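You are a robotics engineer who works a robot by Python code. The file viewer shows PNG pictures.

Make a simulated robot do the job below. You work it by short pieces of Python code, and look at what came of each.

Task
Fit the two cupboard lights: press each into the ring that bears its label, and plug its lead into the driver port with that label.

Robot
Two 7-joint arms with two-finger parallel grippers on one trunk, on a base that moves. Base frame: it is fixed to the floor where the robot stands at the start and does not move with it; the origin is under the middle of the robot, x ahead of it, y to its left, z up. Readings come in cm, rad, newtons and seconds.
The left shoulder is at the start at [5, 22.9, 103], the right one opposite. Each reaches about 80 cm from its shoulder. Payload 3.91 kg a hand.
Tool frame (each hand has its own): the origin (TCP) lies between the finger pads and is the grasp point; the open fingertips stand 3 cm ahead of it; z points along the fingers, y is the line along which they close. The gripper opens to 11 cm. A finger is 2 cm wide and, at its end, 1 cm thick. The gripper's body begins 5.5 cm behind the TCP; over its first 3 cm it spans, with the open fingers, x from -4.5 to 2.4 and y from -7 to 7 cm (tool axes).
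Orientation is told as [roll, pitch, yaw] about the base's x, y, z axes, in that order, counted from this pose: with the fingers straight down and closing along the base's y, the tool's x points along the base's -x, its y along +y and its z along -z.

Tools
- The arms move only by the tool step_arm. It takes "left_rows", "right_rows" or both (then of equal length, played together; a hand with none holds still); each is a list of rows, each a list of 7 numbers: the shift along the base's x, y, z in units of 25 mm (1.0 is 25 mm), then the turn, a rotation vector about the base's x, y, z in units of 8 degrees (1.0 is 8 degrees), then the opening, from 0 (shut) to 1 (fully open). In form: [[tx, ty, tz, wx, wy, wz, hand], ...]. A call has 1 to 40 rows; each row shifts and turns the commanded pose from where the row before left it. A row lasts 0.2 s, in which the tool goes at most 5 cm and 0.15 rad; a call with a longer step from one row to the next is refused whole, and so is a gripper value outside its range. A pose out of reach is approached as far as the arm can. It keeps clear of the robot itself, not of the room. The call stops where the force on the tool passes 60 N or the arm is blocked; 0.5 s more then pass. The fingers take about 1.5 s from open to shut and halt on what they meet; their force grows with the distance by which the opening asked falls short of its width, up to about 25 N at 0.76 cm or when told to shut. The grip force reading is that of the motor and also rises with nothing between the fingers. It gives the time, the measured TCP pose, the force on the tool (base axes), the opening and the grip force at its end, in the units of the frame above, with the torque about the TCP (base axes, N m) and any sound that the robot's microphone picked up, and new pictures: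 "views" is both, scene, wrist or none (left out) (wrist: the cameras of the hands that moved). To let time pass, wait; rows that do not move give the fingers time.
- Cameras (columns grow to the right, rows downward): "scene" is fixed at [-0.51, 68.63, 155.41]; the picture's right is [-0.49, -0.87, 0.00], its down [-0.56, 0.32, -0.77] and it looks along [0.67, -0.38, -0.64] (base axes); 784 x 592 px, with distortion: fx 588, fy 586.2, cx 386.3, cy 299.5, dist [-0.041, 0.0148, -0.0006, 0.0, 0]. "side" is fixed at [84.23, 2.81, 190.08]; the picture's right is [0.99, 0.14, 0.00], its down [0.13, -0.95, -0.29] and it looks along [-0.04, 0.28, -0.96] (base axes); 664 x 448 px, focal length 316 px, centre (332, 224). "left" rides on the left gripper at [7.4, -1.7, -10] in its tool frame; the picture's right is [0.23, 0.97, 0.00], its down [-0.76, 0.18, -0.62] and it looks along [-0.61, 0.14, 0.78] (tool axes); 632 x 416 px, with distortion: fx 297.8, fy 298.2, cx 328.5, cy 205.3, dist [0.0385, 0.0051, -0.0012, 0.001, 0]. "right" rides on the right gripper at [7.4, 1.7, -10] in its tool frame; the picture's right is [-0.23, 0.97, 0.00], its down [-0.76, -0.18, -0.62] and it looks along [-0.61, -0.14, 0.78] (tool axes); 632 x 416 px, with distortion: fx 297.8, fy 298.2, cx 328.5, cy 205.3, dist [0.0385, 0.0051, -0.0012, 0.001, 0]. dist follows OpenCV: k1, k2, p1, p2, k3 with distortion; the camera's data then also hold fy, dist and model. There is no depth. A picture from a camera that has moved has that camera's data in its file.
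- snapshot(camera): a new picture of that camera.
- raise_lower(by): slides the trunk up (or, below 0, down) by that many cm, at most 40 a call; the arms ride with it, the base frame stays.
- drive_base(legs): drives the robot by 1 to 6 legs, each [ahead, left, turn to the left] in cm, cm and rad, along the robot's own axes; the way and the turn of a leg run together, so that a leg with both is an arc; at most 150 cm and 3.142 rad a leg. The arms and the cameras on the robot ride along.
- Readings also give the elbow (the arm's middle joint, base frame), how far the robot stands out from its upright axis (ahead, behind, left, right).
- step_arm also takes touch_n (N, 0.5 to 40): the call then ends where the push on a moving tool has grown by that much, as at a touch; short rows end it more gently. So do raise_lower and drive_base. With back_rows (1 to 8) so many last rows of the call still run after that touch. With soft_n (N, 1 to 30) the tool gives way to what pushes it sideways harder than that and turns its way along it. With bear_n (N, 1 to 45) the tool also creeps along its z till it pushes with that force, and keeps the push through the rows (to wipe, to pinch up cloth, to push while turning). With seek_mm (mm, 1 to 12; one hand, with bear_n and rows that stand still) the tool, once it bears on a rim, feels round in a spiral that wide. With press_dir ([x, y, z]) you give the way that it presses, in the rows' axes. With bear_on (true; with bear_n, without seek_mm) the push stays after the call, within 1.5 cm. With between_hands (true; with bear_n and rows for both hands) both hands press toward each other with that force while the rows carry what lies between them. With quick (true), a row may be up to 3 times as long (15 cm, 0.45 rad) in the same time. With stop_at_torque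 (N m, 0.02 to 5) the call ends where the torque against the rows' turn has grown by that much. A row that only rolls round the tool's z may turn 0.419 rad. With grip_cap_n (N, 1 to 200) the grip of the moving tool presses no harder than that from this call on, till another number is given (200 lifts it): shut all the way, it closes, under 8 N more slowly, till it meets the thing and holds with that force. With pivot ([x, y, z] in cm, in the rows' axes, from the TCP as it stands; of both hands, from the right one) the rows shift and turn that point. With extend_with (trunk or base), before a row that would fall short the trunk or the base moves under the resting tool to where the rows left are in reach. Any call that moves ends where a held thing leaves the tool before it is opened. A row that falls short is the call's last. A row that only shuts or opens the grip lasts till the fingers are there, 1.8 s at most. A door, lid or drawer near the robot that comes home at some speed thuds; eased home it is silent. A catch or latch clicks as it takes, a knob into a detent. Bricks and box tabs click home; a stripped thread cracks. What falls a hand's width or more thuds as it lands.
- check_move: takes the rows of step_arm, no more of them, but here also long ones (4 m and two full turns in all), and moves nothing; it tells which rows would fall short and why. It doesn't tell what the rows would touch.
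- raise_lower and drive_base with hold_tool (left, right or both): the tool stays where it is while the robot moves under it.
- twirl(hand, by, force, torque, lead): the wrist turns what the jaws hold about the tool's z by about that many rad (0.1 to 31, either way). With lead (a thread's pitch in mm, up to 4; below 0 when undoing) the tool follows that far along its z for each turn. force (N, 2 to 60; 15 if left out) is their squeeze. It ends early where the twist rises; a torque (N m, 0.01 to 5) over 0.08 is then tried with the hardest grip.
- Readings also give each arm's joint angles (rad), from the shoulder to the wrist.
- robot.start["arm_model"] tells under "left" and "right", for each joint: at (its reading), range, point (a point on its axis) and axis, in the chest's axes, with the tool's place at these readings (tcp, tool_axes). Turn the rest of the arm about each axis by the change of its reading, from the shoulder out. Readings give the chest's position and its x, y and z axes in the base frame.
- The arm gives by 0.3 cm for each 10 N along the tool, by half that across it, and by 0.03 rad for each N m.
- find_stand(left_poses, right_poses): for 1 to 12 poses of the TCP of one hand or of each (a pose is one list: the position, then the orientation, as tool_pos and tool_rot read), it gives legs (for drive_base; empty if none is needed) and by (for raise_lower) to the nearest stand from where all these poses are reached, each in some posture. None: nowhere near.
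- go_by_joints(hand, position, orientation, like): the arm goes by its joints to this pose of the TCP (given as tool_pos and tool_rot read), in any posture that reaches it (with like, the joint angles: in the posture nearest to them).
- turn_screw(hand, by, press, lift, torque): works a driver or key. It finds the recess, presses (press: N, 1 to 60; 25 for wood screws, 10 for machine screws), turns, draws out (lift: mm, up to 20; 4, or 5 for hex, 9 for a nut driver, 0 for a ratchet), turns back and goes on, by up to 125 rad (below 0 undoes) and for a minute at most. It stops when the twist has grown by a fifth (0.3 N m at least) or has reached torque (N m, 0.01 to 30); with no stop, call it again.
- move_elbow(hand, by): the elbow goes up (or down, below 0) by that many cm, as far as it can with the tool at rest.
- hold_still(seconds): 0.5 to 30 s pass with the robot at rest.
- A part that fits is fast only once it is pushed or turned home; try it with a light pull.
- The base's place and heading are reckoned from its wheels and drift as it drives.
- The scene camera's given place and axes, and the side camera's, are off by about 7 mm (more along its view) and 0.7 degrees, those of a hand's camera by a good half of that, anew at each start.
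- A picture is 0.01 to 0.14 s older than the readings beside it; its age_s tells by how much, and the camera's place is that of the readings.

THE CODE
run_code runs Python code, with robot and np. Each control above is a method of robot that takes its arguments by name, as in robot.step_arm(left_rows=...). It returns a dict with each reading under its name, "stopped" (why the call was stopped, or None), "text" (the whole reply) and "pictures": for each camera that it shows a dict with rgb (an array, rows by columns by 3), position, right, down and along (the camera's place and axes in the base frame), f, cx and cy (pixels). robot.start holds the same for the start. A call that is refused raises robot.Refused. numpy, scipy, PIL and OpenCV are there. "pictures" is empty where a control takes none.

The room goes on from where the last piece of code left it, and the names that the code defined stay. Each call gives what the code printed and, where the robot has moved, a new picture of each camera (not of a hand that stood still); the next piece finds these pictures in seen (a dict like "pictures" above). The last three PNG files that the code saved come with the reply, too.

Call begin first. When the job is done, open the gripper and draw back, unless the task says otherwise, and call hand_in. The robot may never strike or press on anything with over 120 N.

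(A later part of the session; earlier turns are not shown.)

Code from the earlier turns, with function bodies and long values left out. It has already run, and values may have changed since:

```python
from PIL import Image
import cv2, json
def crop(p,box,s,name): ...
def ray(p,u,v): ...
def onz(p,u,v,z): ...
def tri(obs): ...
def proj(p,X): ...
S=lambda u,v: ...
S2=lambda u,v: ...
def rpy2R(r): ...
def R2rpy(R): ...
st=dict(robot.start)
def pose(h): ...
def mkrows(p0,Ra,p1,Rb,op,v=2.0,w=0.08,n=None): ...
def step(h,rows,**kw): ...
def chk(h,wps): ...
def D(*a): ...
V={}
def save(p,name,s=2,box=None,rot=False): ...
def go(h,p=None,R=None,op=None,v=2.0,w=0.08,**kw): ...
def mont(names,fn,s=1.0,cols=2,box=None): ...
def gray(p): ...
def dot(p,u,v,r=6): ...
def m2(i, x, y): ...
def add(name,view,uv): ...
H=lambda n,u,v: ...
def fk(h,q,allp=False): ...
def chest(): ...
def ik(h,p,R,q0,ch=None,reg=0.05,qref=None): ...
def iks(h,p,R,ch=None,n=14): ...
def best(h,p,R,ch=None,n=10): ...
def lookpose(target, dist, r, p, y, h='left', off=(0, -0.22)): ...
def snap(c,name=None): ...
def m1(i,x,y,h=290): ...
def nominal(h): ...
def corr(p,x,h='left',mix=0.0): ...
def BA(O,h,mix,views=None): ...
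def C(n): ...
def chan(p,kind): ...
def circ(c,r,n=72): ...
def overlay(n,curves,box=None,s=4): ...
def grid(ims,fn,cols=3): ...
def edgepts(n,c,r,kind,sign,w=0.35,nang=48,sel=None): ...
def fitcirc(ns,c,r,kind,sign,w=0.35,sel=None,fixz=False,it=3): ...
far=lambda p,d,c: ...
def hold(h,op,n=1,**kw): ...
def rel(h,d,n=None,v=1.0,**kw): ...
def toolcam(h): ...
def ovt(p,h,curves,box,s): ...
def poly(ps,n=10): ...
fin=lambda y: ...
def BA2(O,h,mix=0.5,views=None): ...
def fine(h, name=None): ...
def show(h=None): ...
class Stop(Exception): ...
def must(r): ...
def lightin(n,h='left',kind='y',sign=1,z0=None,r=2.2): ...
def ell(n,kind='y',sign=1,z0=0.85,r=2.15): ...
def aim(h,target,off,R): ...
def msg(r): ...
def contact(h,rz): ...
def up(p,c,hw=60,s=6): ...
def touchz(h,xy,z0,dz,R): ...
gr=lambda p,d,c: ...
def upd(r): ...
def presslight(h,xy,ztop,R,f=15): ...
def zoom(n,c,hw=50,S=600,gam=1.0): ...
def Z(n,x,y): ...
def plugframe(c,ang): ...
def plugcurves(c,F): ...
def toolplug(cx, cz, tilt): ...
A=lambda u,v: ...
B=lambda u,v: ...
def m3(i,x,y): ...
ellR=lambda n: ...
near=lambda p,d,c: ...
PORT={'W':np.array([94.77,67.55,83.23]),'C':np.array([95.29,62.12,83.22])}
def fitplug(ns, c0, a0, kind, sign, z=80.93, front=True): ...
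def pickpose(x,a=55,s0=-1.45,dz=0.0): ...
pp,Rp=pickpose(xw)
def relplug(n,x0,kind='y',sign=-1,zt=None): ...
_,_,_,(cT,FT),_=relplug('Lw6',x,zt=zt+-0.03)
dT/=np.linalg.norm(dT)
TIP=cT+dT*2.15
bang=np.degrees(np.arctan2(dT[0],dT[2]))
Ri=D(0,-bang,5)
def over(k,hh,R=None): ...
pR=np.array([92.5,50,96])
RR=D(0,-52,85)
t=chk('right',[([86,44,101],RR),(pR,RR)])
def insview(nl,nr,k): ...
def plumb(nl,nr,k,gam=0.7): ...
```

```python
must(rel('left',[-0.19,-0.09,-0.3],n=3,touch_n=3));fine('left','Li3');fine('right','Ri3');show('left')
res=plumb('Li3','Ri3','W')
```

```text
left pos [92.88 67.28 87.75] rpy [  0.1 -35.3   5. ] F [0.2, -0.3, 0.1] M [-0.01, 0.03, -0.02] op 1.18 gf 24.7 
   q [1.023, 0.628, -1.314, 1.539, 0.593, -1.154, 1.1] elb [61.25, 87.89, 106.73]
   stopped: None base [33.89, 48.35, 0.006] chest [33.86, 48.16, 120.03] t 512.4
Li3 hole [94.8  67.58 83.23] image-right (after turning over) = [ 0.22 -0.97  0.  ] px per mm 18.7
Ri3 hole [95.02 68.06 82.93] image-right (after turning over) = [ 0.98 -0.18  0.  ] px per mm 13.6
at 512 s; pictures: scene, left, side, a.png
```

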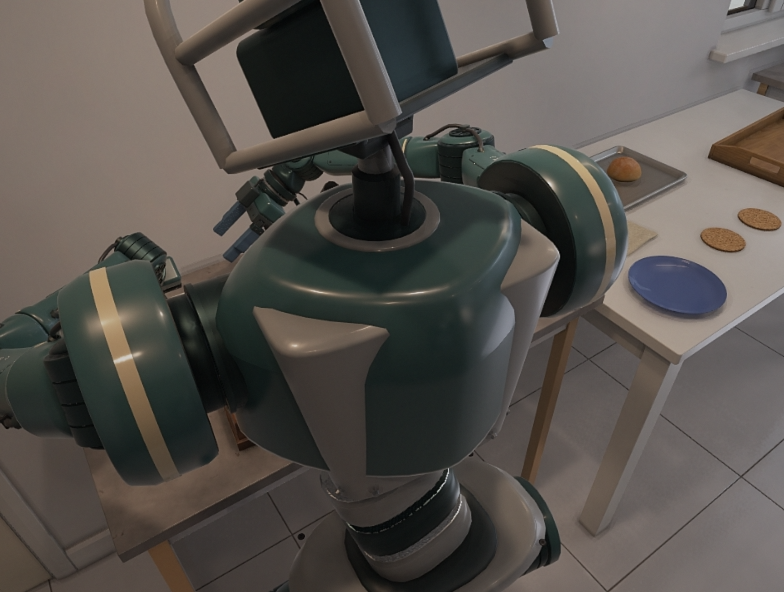

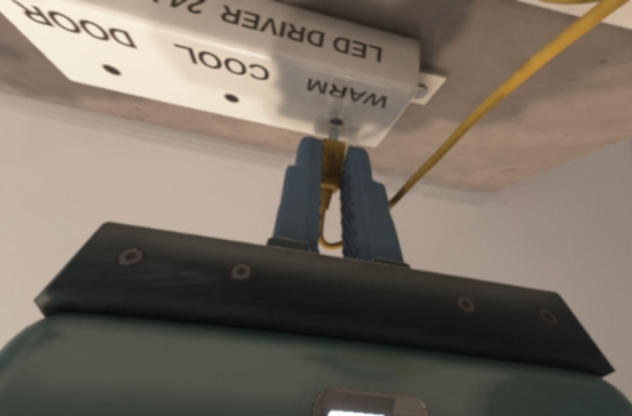

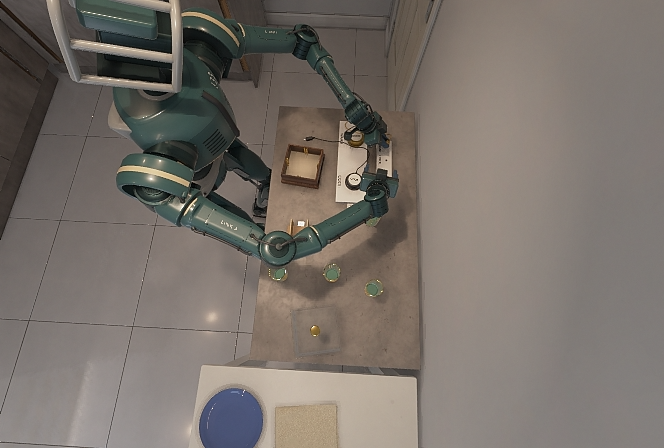

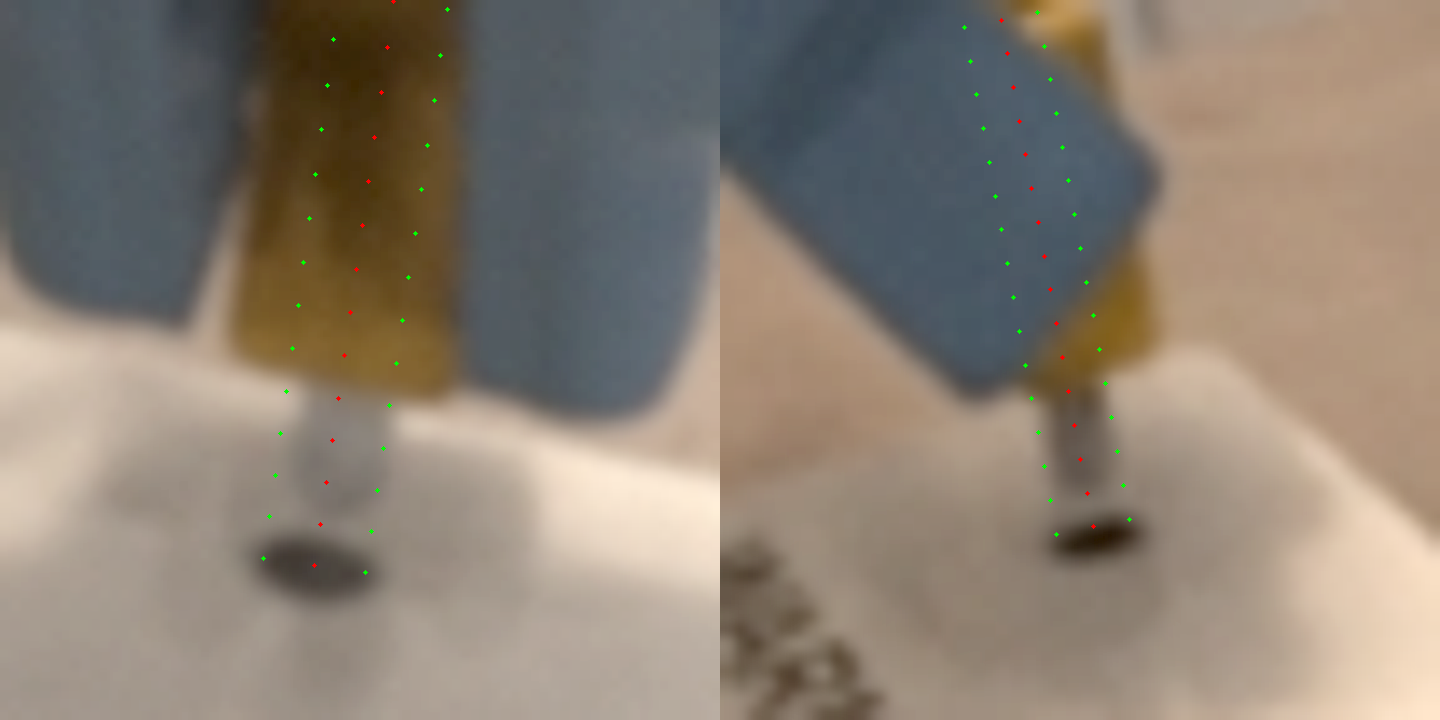

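```python
rel('left',[-0.02,0.07,0]);
r=rel('left',[0,0,-1.5],n=20,touch_n=4);fine('left','Li4');fine('right','Ri4');show('left')
def side2(nl,nr,k):
    out=[]
    for n,zz,hw in((nl,PORT[k][2],36),(nr,PORT[k][2]-0.3,26)):
        p=C(n);c0=proj(p,[PORT[k][0],PORT[k][1],zz+1.0])[0];box=(int(c0[0])-hw,int(c0[1])-hw,int(c0[0])+hw,int(c0[1])+hw)
        im=np.array(Image.fromarray(np.asarray(p['rgb']).astype(np.uint8)).crop(box).resize((640,640),Image.BICUBIC)).astype(float)
        out.append((255*np.clip((im-im.min())/(im.max()-im.min()),0,1)**.7).astype(np.uint8)[::-1,::-1])
    return out
grid(side2('Li4','Ri4','W'),'a.png',2)
```

```text
STOP stopped in row 13 (left hand): the force on the tool changed by as much as was asked; the commanded pose now lies on the row's line, as far along as the tool got
left pos [92.92 67.48 87.11] rpy [  0.1 -35.2   5.1] F [0.0, -0.4, -0.3] M [0.0, 0.01, 0.02] op 1.18 gf 25.1 
   q [1.011, 0.625, -1.314, 1.527, 0.581, -1.14, 1.101] elb [61.35, 87.67, 106.27]
   stopped: None base [33.89, 48.36, 0.006] chest [33.86, 48.16, 120.03] t 516.9
at 517 s; pictures: scene, left, side, a.png
```

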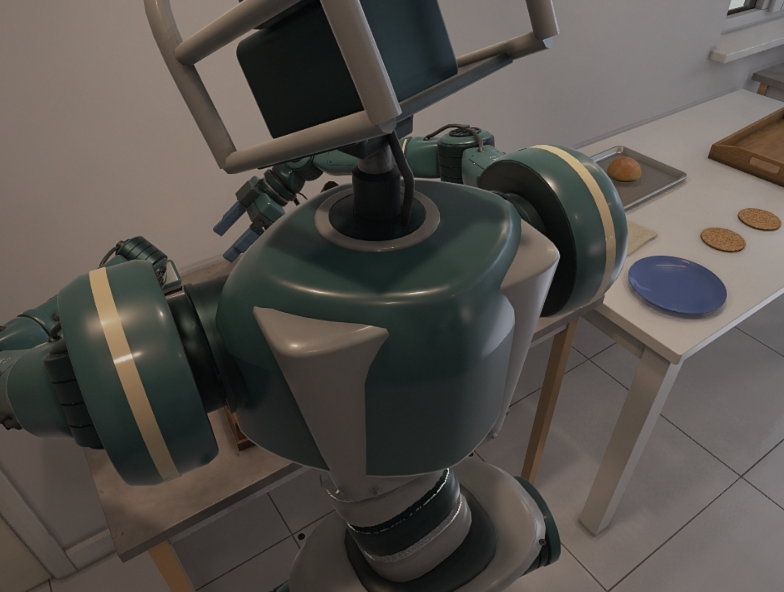

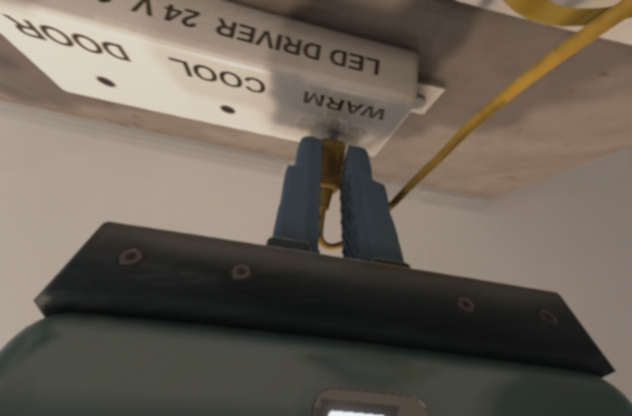

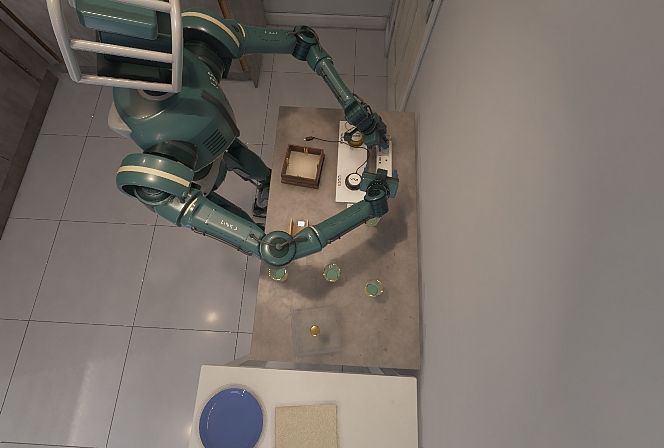

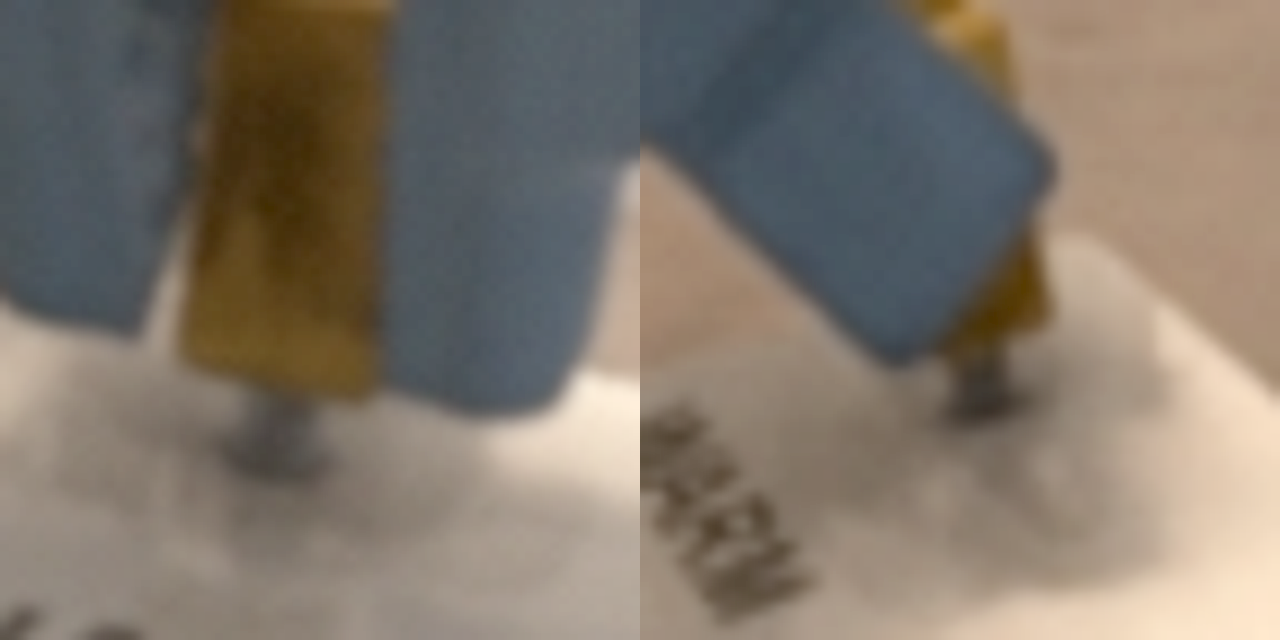

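```python
for f in(6,10,14):
    r=hold('left',0,8,bear_n=f,press_dir=[0,0,-1],bear_on=True);msg(r);print(f,st['left_tool_pos'],st['left_force'],st['left_moment'],st['left_opening'])
    if st['left_tool_pos'][2]<86.65 or 'heard' in r['text']: break
snap('left','Li5');snap('right','Ri5')
grid(side2('Li5','Ri5','W'),'a.png',2)
```

```text
[]
6 [92.86, 67.32, 87.03] [-2.0, 0.3, 6.0] [0.07, -0.04, 0.01] 1.18
[]
10 [92.9, 67.27, 87.04] [-3.6, 1.4, 8.8] [0.06, -0.09, 0.04] 1.18
   >> heard: snap t 522.2
['heard: snap']
14 [92.9, 67.33, 86.42] [-4.3, 1.6, 14.7] [0.08, -0.06, 0.04] 1.18
at 522 s; pictures: scene, left, side, a.png
```

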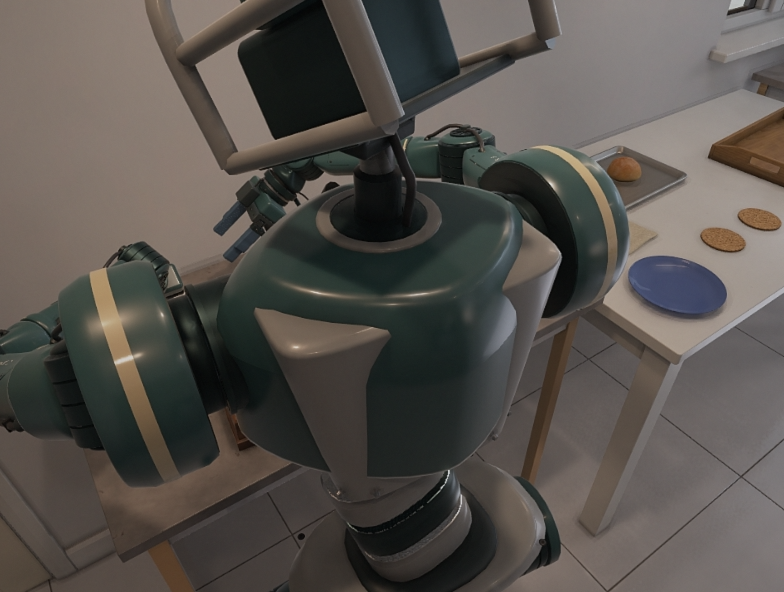

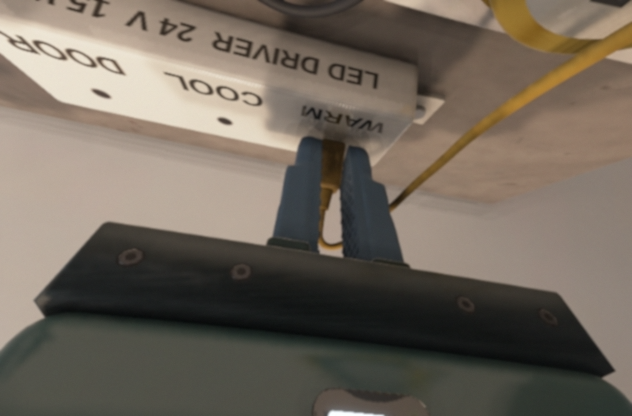

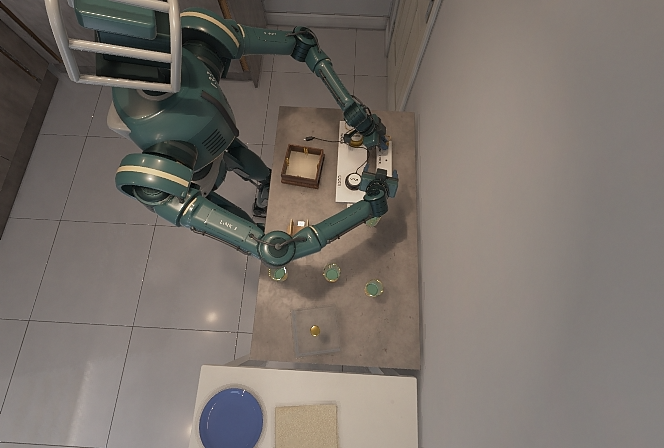

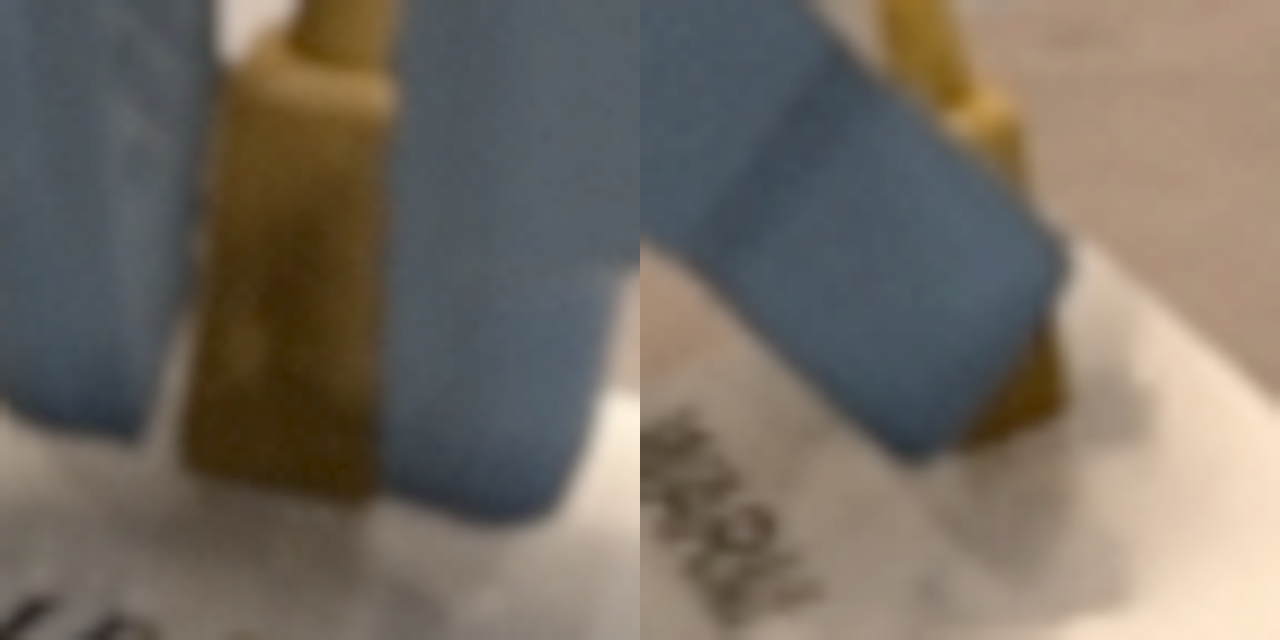

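```python
r=hold('left',0,6,bear_n=5,press_dir=[0,0,-1],bear_on=True);print(st['left_tool_pos'],st['left_force'])
hold('left',0.27,1);hold('left',0.27,2);show('left');snap('left','Li6');snap('right','Ri6')
zt_=Ri@np.array([0,0,1.])
r=rel('left',[-0.2,0,0.4],n=2,touch_n=3)
r=rel('left',-zt_*3+[-1.5,0,-0.3],v=0.5,touch_n=3);fine('left','Li7');fine('right','Ri7');show('left')
grid(side2('Li6','Ri6','W')+side2('Li7','Ri7','W'),'a.png',2)
```

```text
[92.93, 67.34, 86.43] [-0.9, 0.7, 4.4]
left pos [92.86 67.36 86.12] rpy [  0.4 -35.4   4.8] F [0.2, -0.8, 0.1] M [0.03, 0.0, 0.0] op 2.98 gf 0.2 
   q [0.995, 0.614, -1.316, 1.508, 0.564, -1.127, 1.103] elb [61.14, 87.54, 106.1]
   stopped: None base [33.89, 48.35, 0.006] chest [33.77, 48.32, 120.03] t 524.7
left pos [89.48 67.19 88.76] rpy [  0.5 -35.2   4.9] F [0.3, 1.0, -0.8] M [0.02, -0.02, 0.0] op 2.98 gf 0.0 
   q [0.988, 0.693, -1.295, 1.705, 0.559, -1.237, 1.159] elb [59.84, 89.63, 106.67]
   stopped: None base [33.89, 48.35, 0.006] chest [33.77, 48.32, 120.03] t 528.7
at 529 s; pictures: scene, left, side, a.png
```

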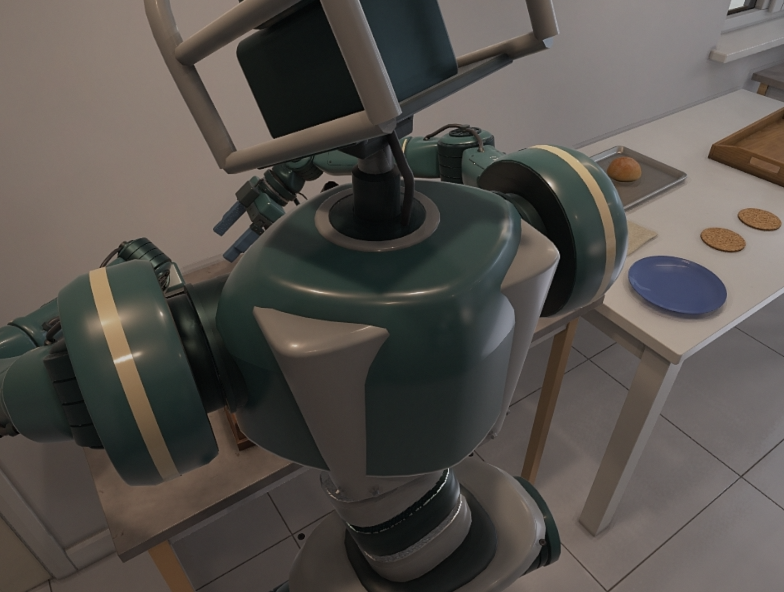

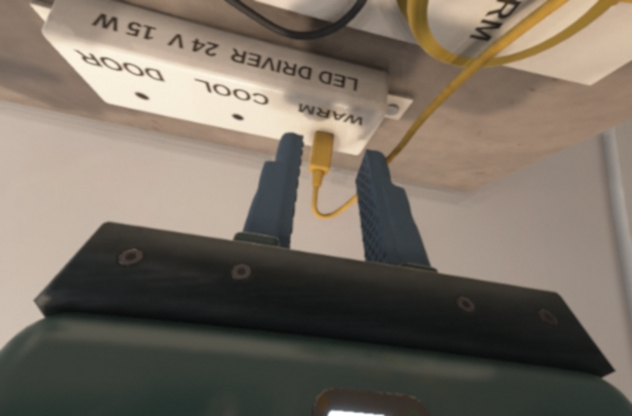

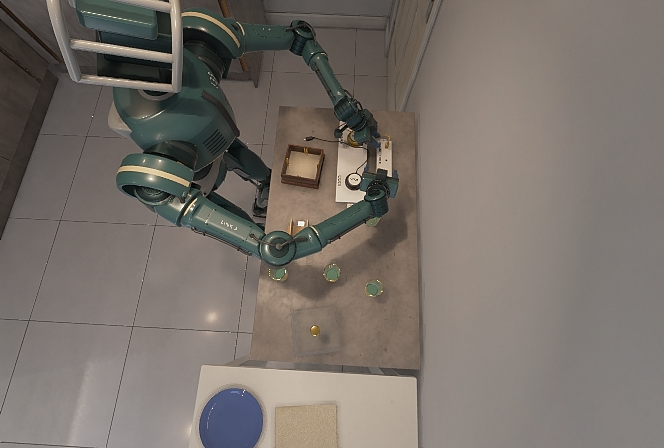

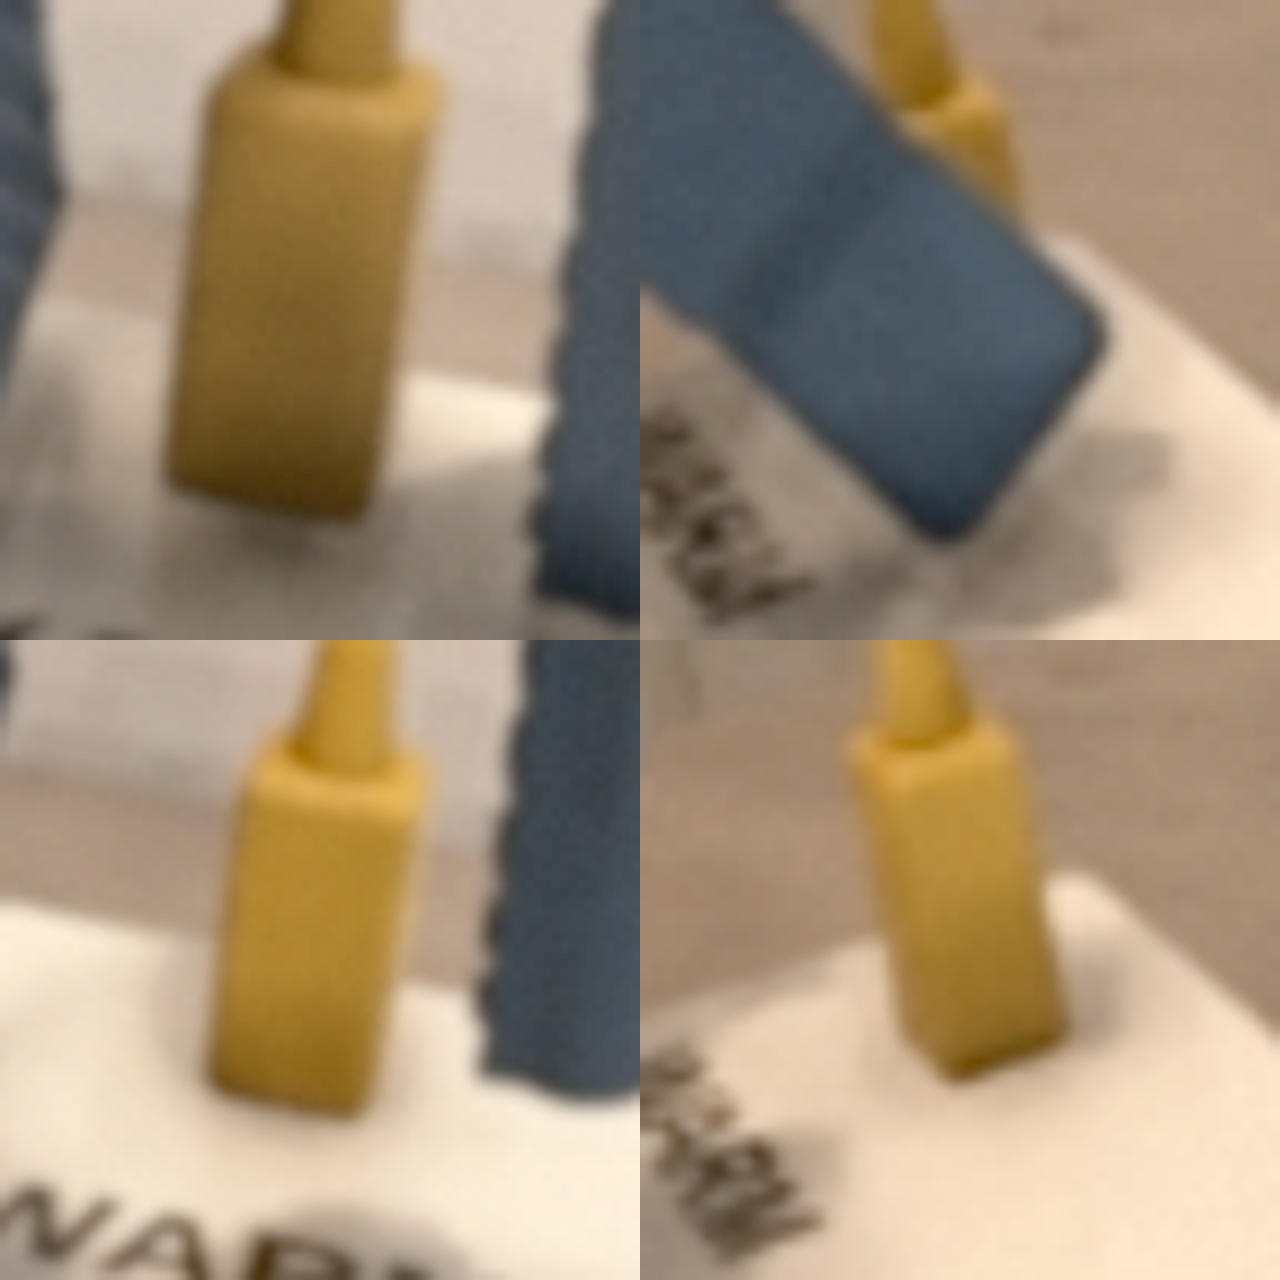

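```python
rel('left',[-3,-0.8,4.5],v=0.7,touch_n=3)
go('right',[84,40,103],D(0,-50,75),v=1.5)
go('left',[80,65,99],D(0,-5,5),v=1.2,op=0.6);fine('left','La');fine('right','Ra')
go('left',[69,68.5,93],D(0,0,5),v=1.2);fine('left','Lc1');
go('left',[65.5,68.5,88],D(0,0,5),v=1.0);fine('left','Lc2');show('left')
mont(['La','Ra','Lc1','Lc2'],'a.png',1.4,2,(0,0,632,290))
```

```text
left pos [65.58 68.5  88.21] rpy [ 0.  -0.   5.1] F [0.1, -0.4, 0.1] M [-0.01, 0.02, -0.01] op 6.6 gf 0.0 
   q [0.813, 0.969, -1.23, 2.25, 1.065, -1.588, 1.29] elb [53.31, 95.75, 107.56]
   stopped: None base [33.89, 48.35, 0.006] chest [33.84, 48.36, 120.3] t 542.1
at 542 s; pictures: scene, right, left, side, a.png
```

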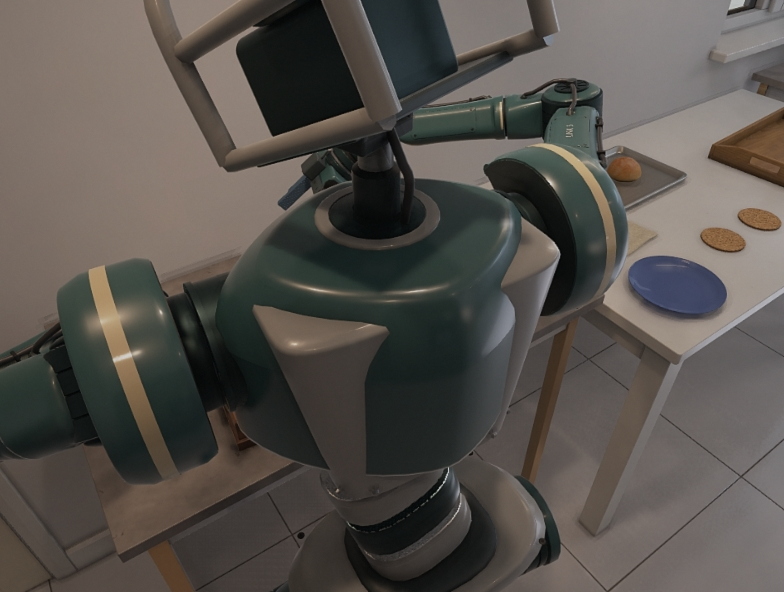

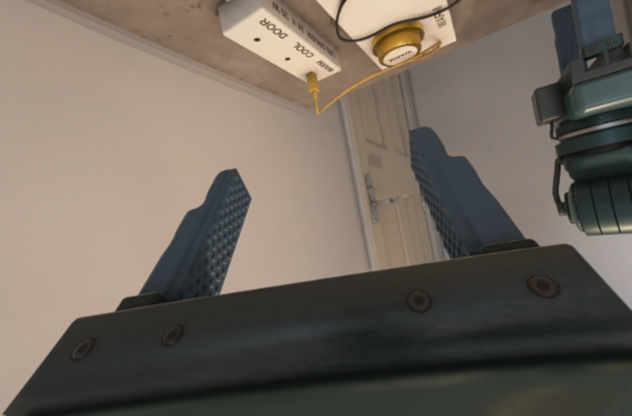

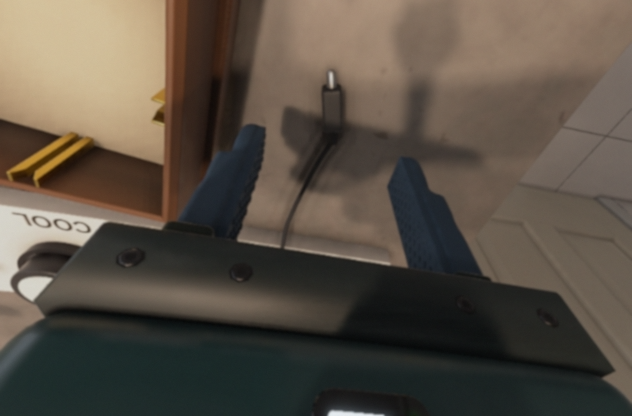

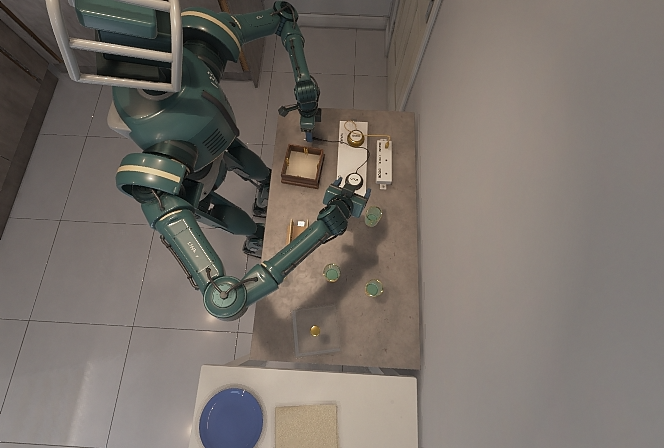

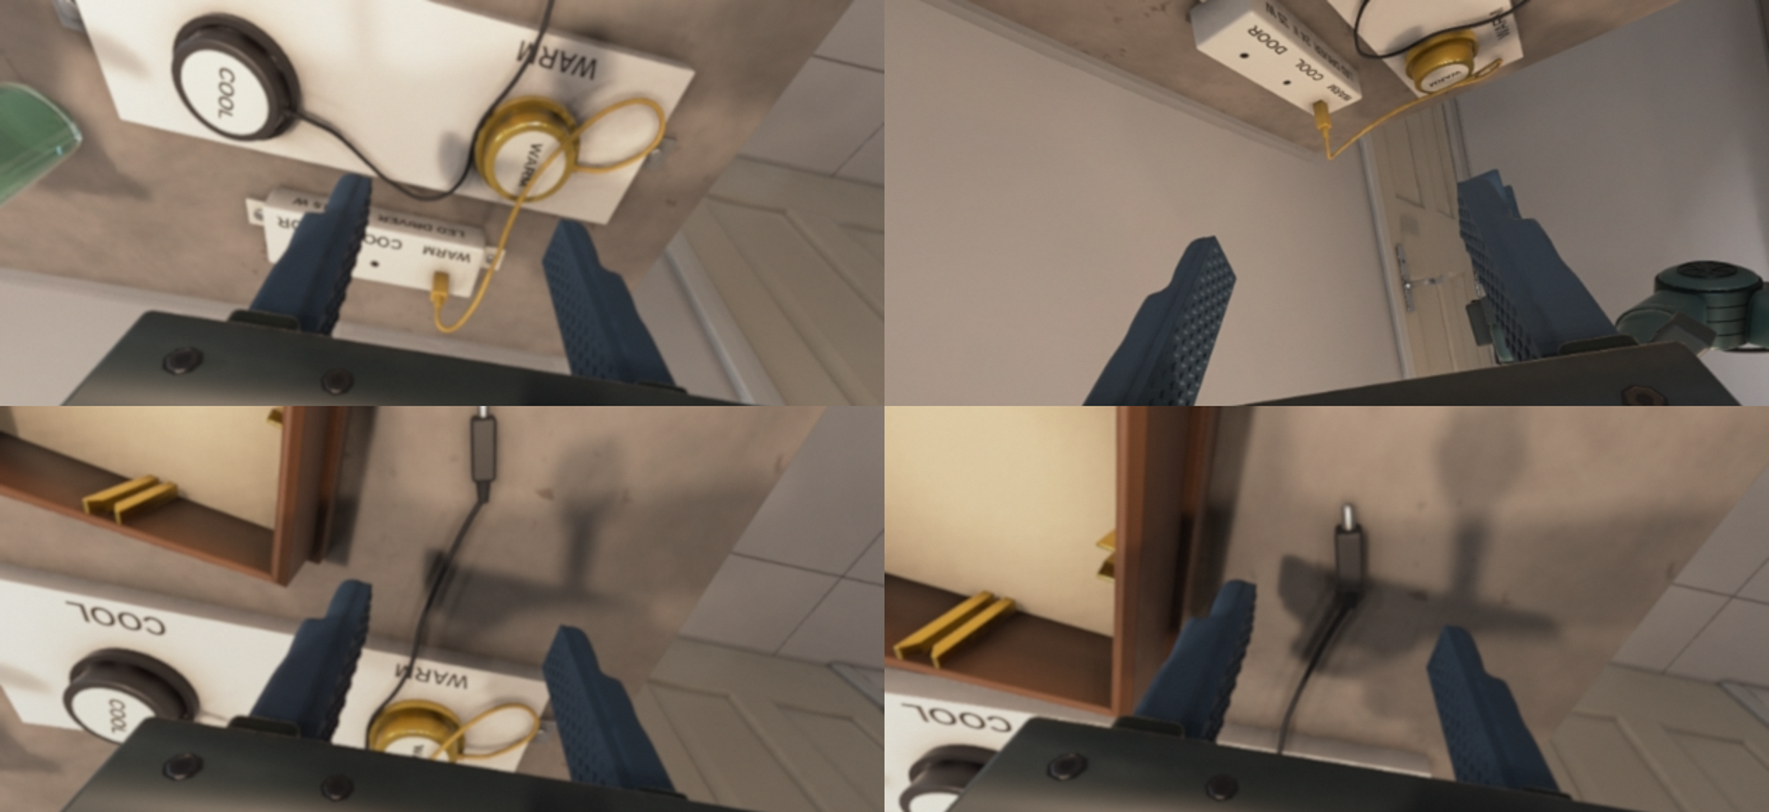

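```python
c0=onz(C('Lc2'),332,104,81.4);print(c0)
xc=fitplug(['Lc1'],c0,199,'g',1,80.84);xc2=fitplug(['Lc2'],c0,199,'g',1,80.84)
cur=plugcurves(*plugframe([xc[0],xc[1],80.84],xc[2]))
grid([overlay('Lc1',cur),overlay('Lc2',cur),(255*(overlay('Lc2',[cur[2]])/255.)**.6).astype(np.uint8)],'a.png',3)
```

```text
[64.39 68.23 81.4 ]
plug [ 64.79  68.26 200.85] 22 0.02
plug [ 64.8   68.44 195.12] 19 0.097
at 542 s; pictures: a.png
```

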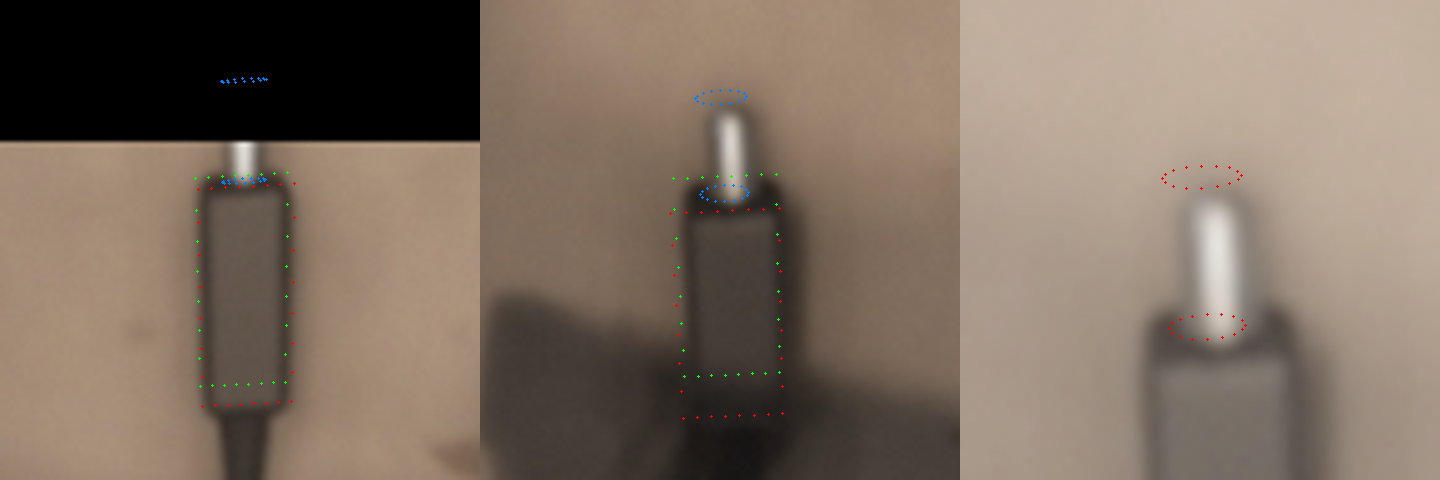

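```python
R=D(0,0,20.5)
go('left',[64.85,68.33,86],R,op=0.25,v=0.8);hold('left',0.25,2);fine('left')
must(go('left',[64.85,68.33,83.15],R,v=0.3,touch_n=3));fine('left','Lc3');show('left')
hold('left',0,1);hold('left',0,2);fine('left','Lc4');show('left')
must(rel('left',[0,0,0.8],n=4))
must(go('left',[62,69.5,83.95],D(0,0,24),v=0.5,w=0.04,touch_n=3));fine('left','Lc5');fine('right','Ra');show('left')
mont(['Lc3','Lc4','Lc5','Ra'],'a.png',1.4,2,(0,0,632,290))
```

```text
SHORT left 0.47 0.2 [65.15 68.2  85.66]
left pos [64.53 68.33 83.12] rpy [-0.1 -0.1 20.3] F [0.0, 0.1, -1.1] M [0.02, -0.01, -0.04] op 2.79 gf 0.1 
   q [0.707, 0.949, -1.279, 2.19, 0.929, -1.496, 1.543] elb [52.07, 95.58, 105.57]
   stopped: None base [33.89, 48.35, 0.006] chest [33.79, 48.15, 120.12] t 547.1
left pos [64.53 68.33 83.12] rpy [-0.1 -0.1 20.3] F [0.9, -0.2, -0.2] M [0.03, -0.03, -0.05] op 1.1 gf 25.5 
   q [0.707, 0.949, -1.279, 2.19, 0.929, -1.496, 1.543] elb [52.07, 95.58, 105.57]
   stopped: None base [33.89, 48.35, 0.006] chest [33.79, 48.15, 120.12] t 548.9
left pos [61.97 69.47 83.95] rpy [ 0.2  0.2 24.2] F [-0.4, -0.4, 0.4] M [-0.01, 0.04, 0.0] op 1.09 gf 25.4 
   q [0.665, 1.025, -1.267, 2.286, 0.916, -1.497, 1.635] elb [50.34, 96.83, 106.33]
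   stopped: None base [33.89, 48.35, 0.006] chest [33.79, 48.15, 120.12] t 552.6
at 553 s; pictures: scene, left, side, a.png
```

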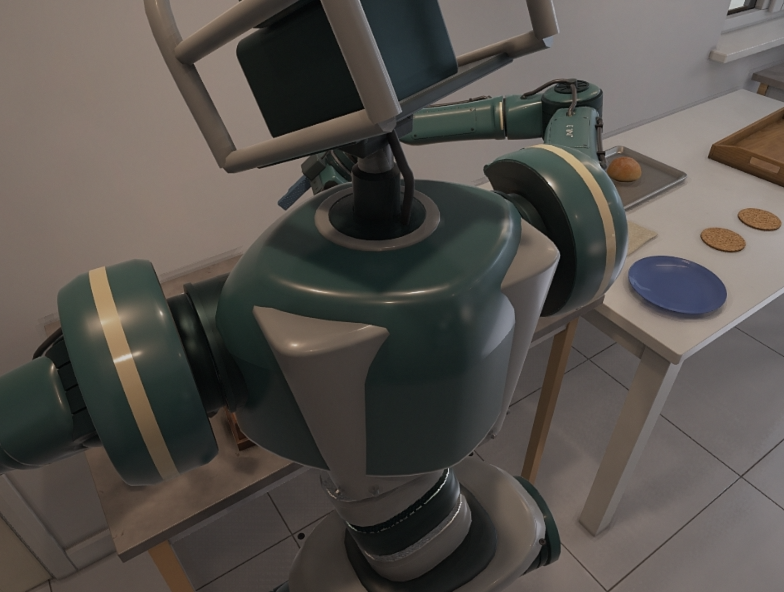

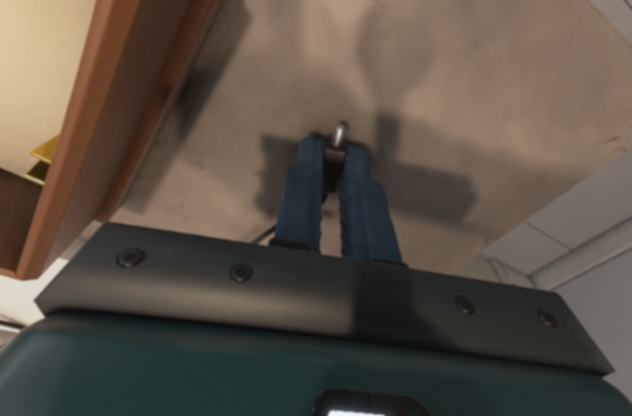

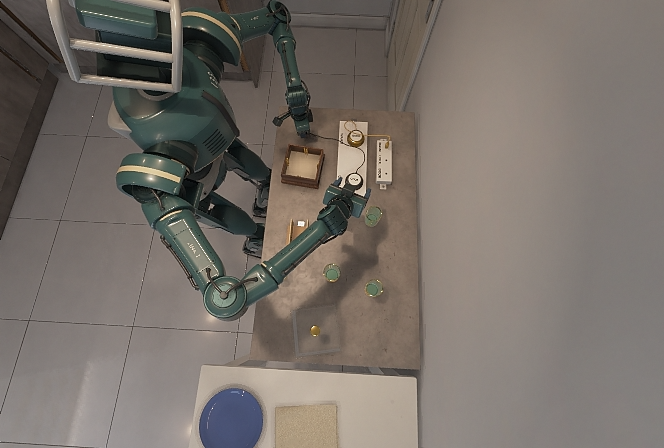

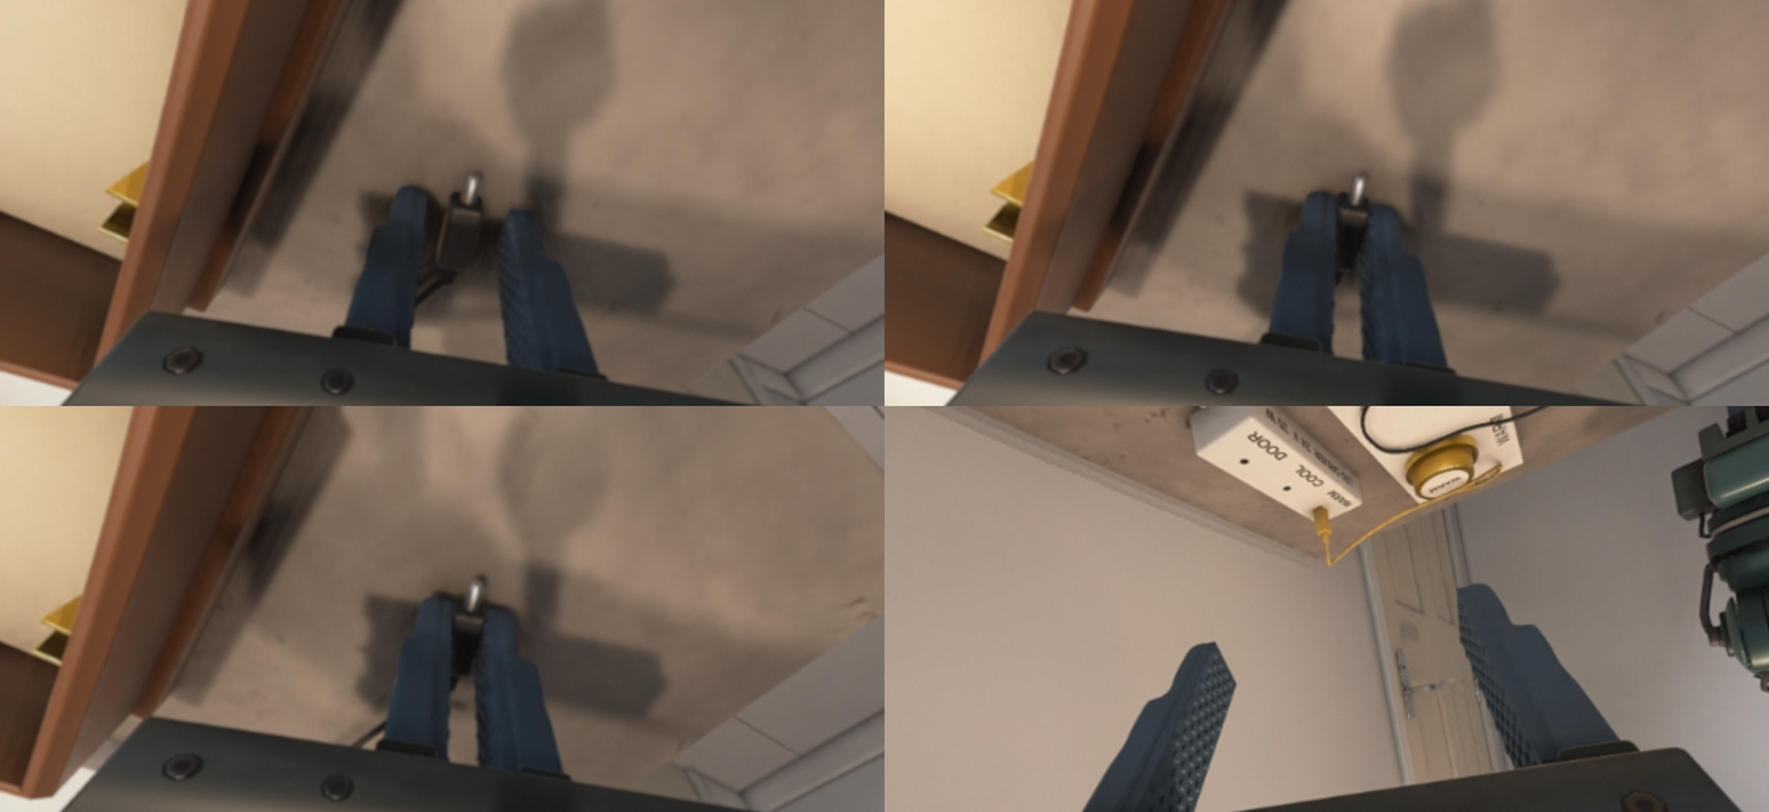

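```python
go('left',[62,69.5,83.1],D(0,0,24),v=0.25,touch_n=3);show('left')
hold('left',0.25,1);hold('left',0.25,2);rel('left',[0,0,4],v=0.8);hold('left',0.5,1)
go('left',[64,70,89],D(0,0,24));fine('left','Lc6')
go('left',[66.5,71,93],D(0,22,24));fine('left','Lc7')
PW,PH=1.1,1.2
xc=fitplug(['Lc6'],[62,69.5],204,'g',1,80.84);xc2=fitplug(['Lc7'],xc,xc[2],'g',1,80.84)
cur=plugcurves(*plugframe([xc[0],xc[1],80.84],xc[2]))
grid([overlay('Lc6',cur),overlay('Lc7',cur)],'a.png',2)
```

```text
STOP stopped in row 4 (left hand): the force on the tool changed by as much as was asked; the commanded pose now lies on the row's line, as far along as the tool got
left pos [62.12 69.44 83.21] rpy [-0.1 -0.2 24.1] F [0.9, 0.2, 0.4] M [-0.02, -0.02, -0.02] op 1.09 gf 25.2 
   q [0.648, 1.025, -1.276, 2.274, 0.89, -1.473, 1.63] elb [49.74, 96.8, 106.14]
   stopped: stopped in row 4 (left hand): the force on the tool changed by as much as was asked; the commanded pose now lies on the row's line, as far along as the tool got base [33.89, 48.36, 0.006] chest [33.79, 48.16, 120.12] t 554.3
plug [ 62.22  69.62 203.53] 22 0.021
plug [ 62.18  69.7  203.69] 22 0.03
at 561 s; pictures: scene, left, side, a.png
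```

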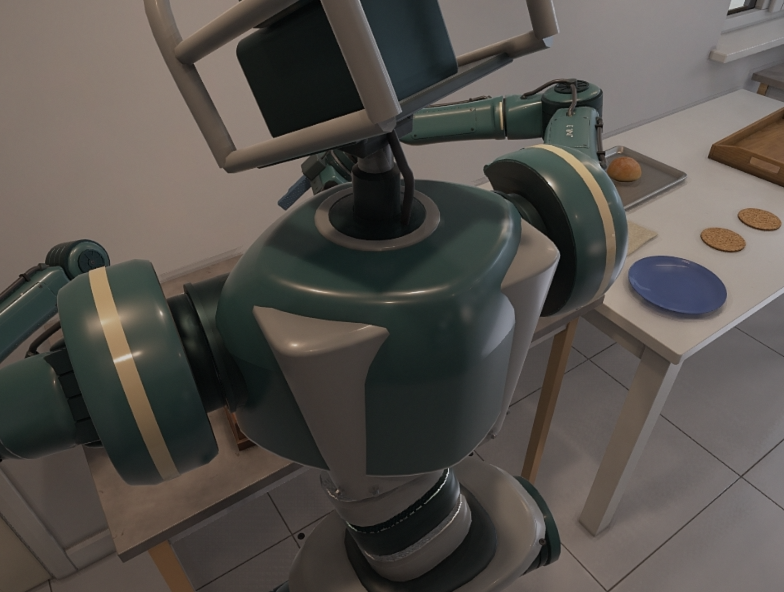

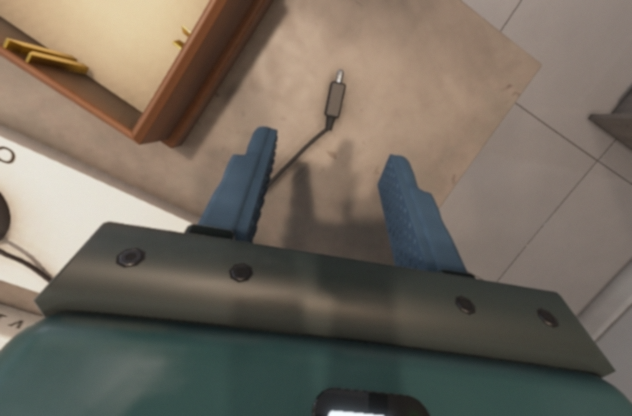

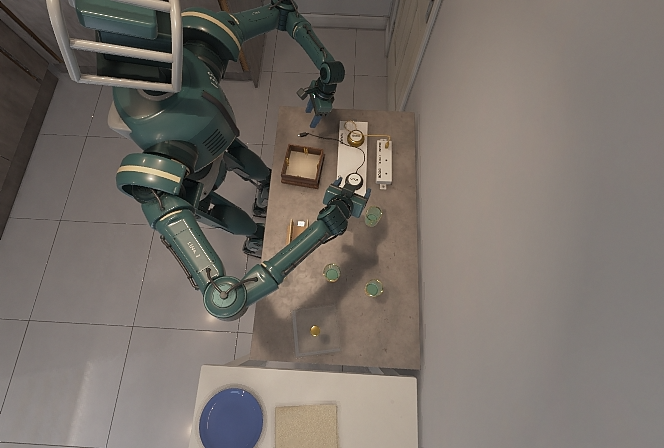

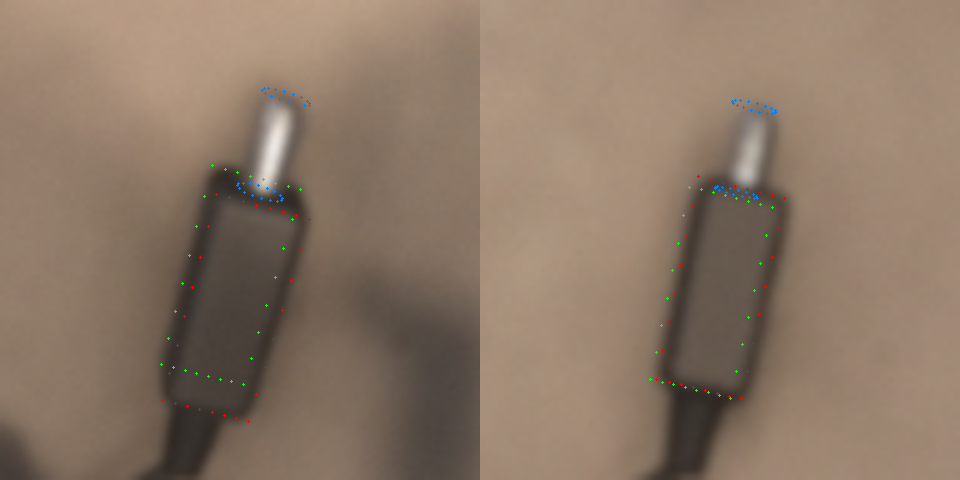

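```python
xc=np.array([62.25,69.67,203.6]);pp,Rp=pickpose(xc,s0=-1.55);print(pp)
wp=[(pp+[0,0,8],Rp),(pp,Rp),(pp+[2,0,9],Rp),([72,67,97],D(0,15,15)),([83,64,97],D(0,-15,10)),([93.3,61.8,91],D(0,-35,10)),([93.3,61.8,86.4],D(0,-35,10))]
t=chk('left',wp);print(t)
if 'every row' in t:
    must(go('left',*wp[0],op=0.27,v=1));fine('left','Lc8')
    must(go('left',pp+[0,0,1.5],Rp,v=0.6,touch_n=3));fine('left','Lc9');show('left')
    x,lo,F,_,_=relplug('Lc9',xc,'g',1,zt=80.22)
    grid([overlay('Lc9',plugcurves(*plugframe([x[0],x[1],80.82],x[2])))],'a.png',1)
    snap('right','Ra')
```

```text
[64.01 70.44 82.65]
every row is in reach
left pos [63.96 70.47 84.14] rpy [ 0.1 55.2 23.9] F [-0.6, 0.0, 0.2] M [-0.04, 0.0, -0.01] op 2.99 gf 0.0 
   q [0.756, 0.826, -1.201, 1.513, 1.881, -1.792, 1.044] elb [54.43, 92.76, 104.39]
   stopped: None base [33.89, 48.35, 0.006] chest [33.79, 48.16, 120.11] t 566.8
plug [ 62.36  69.67 203.92] 22 0.001
low corner in plug frame [-1.4  -0.08  1.01] front corner [-0.26 -0.09  2.65] zt 80.22
at 567 s; pictures: scene, left, side, a.png
```

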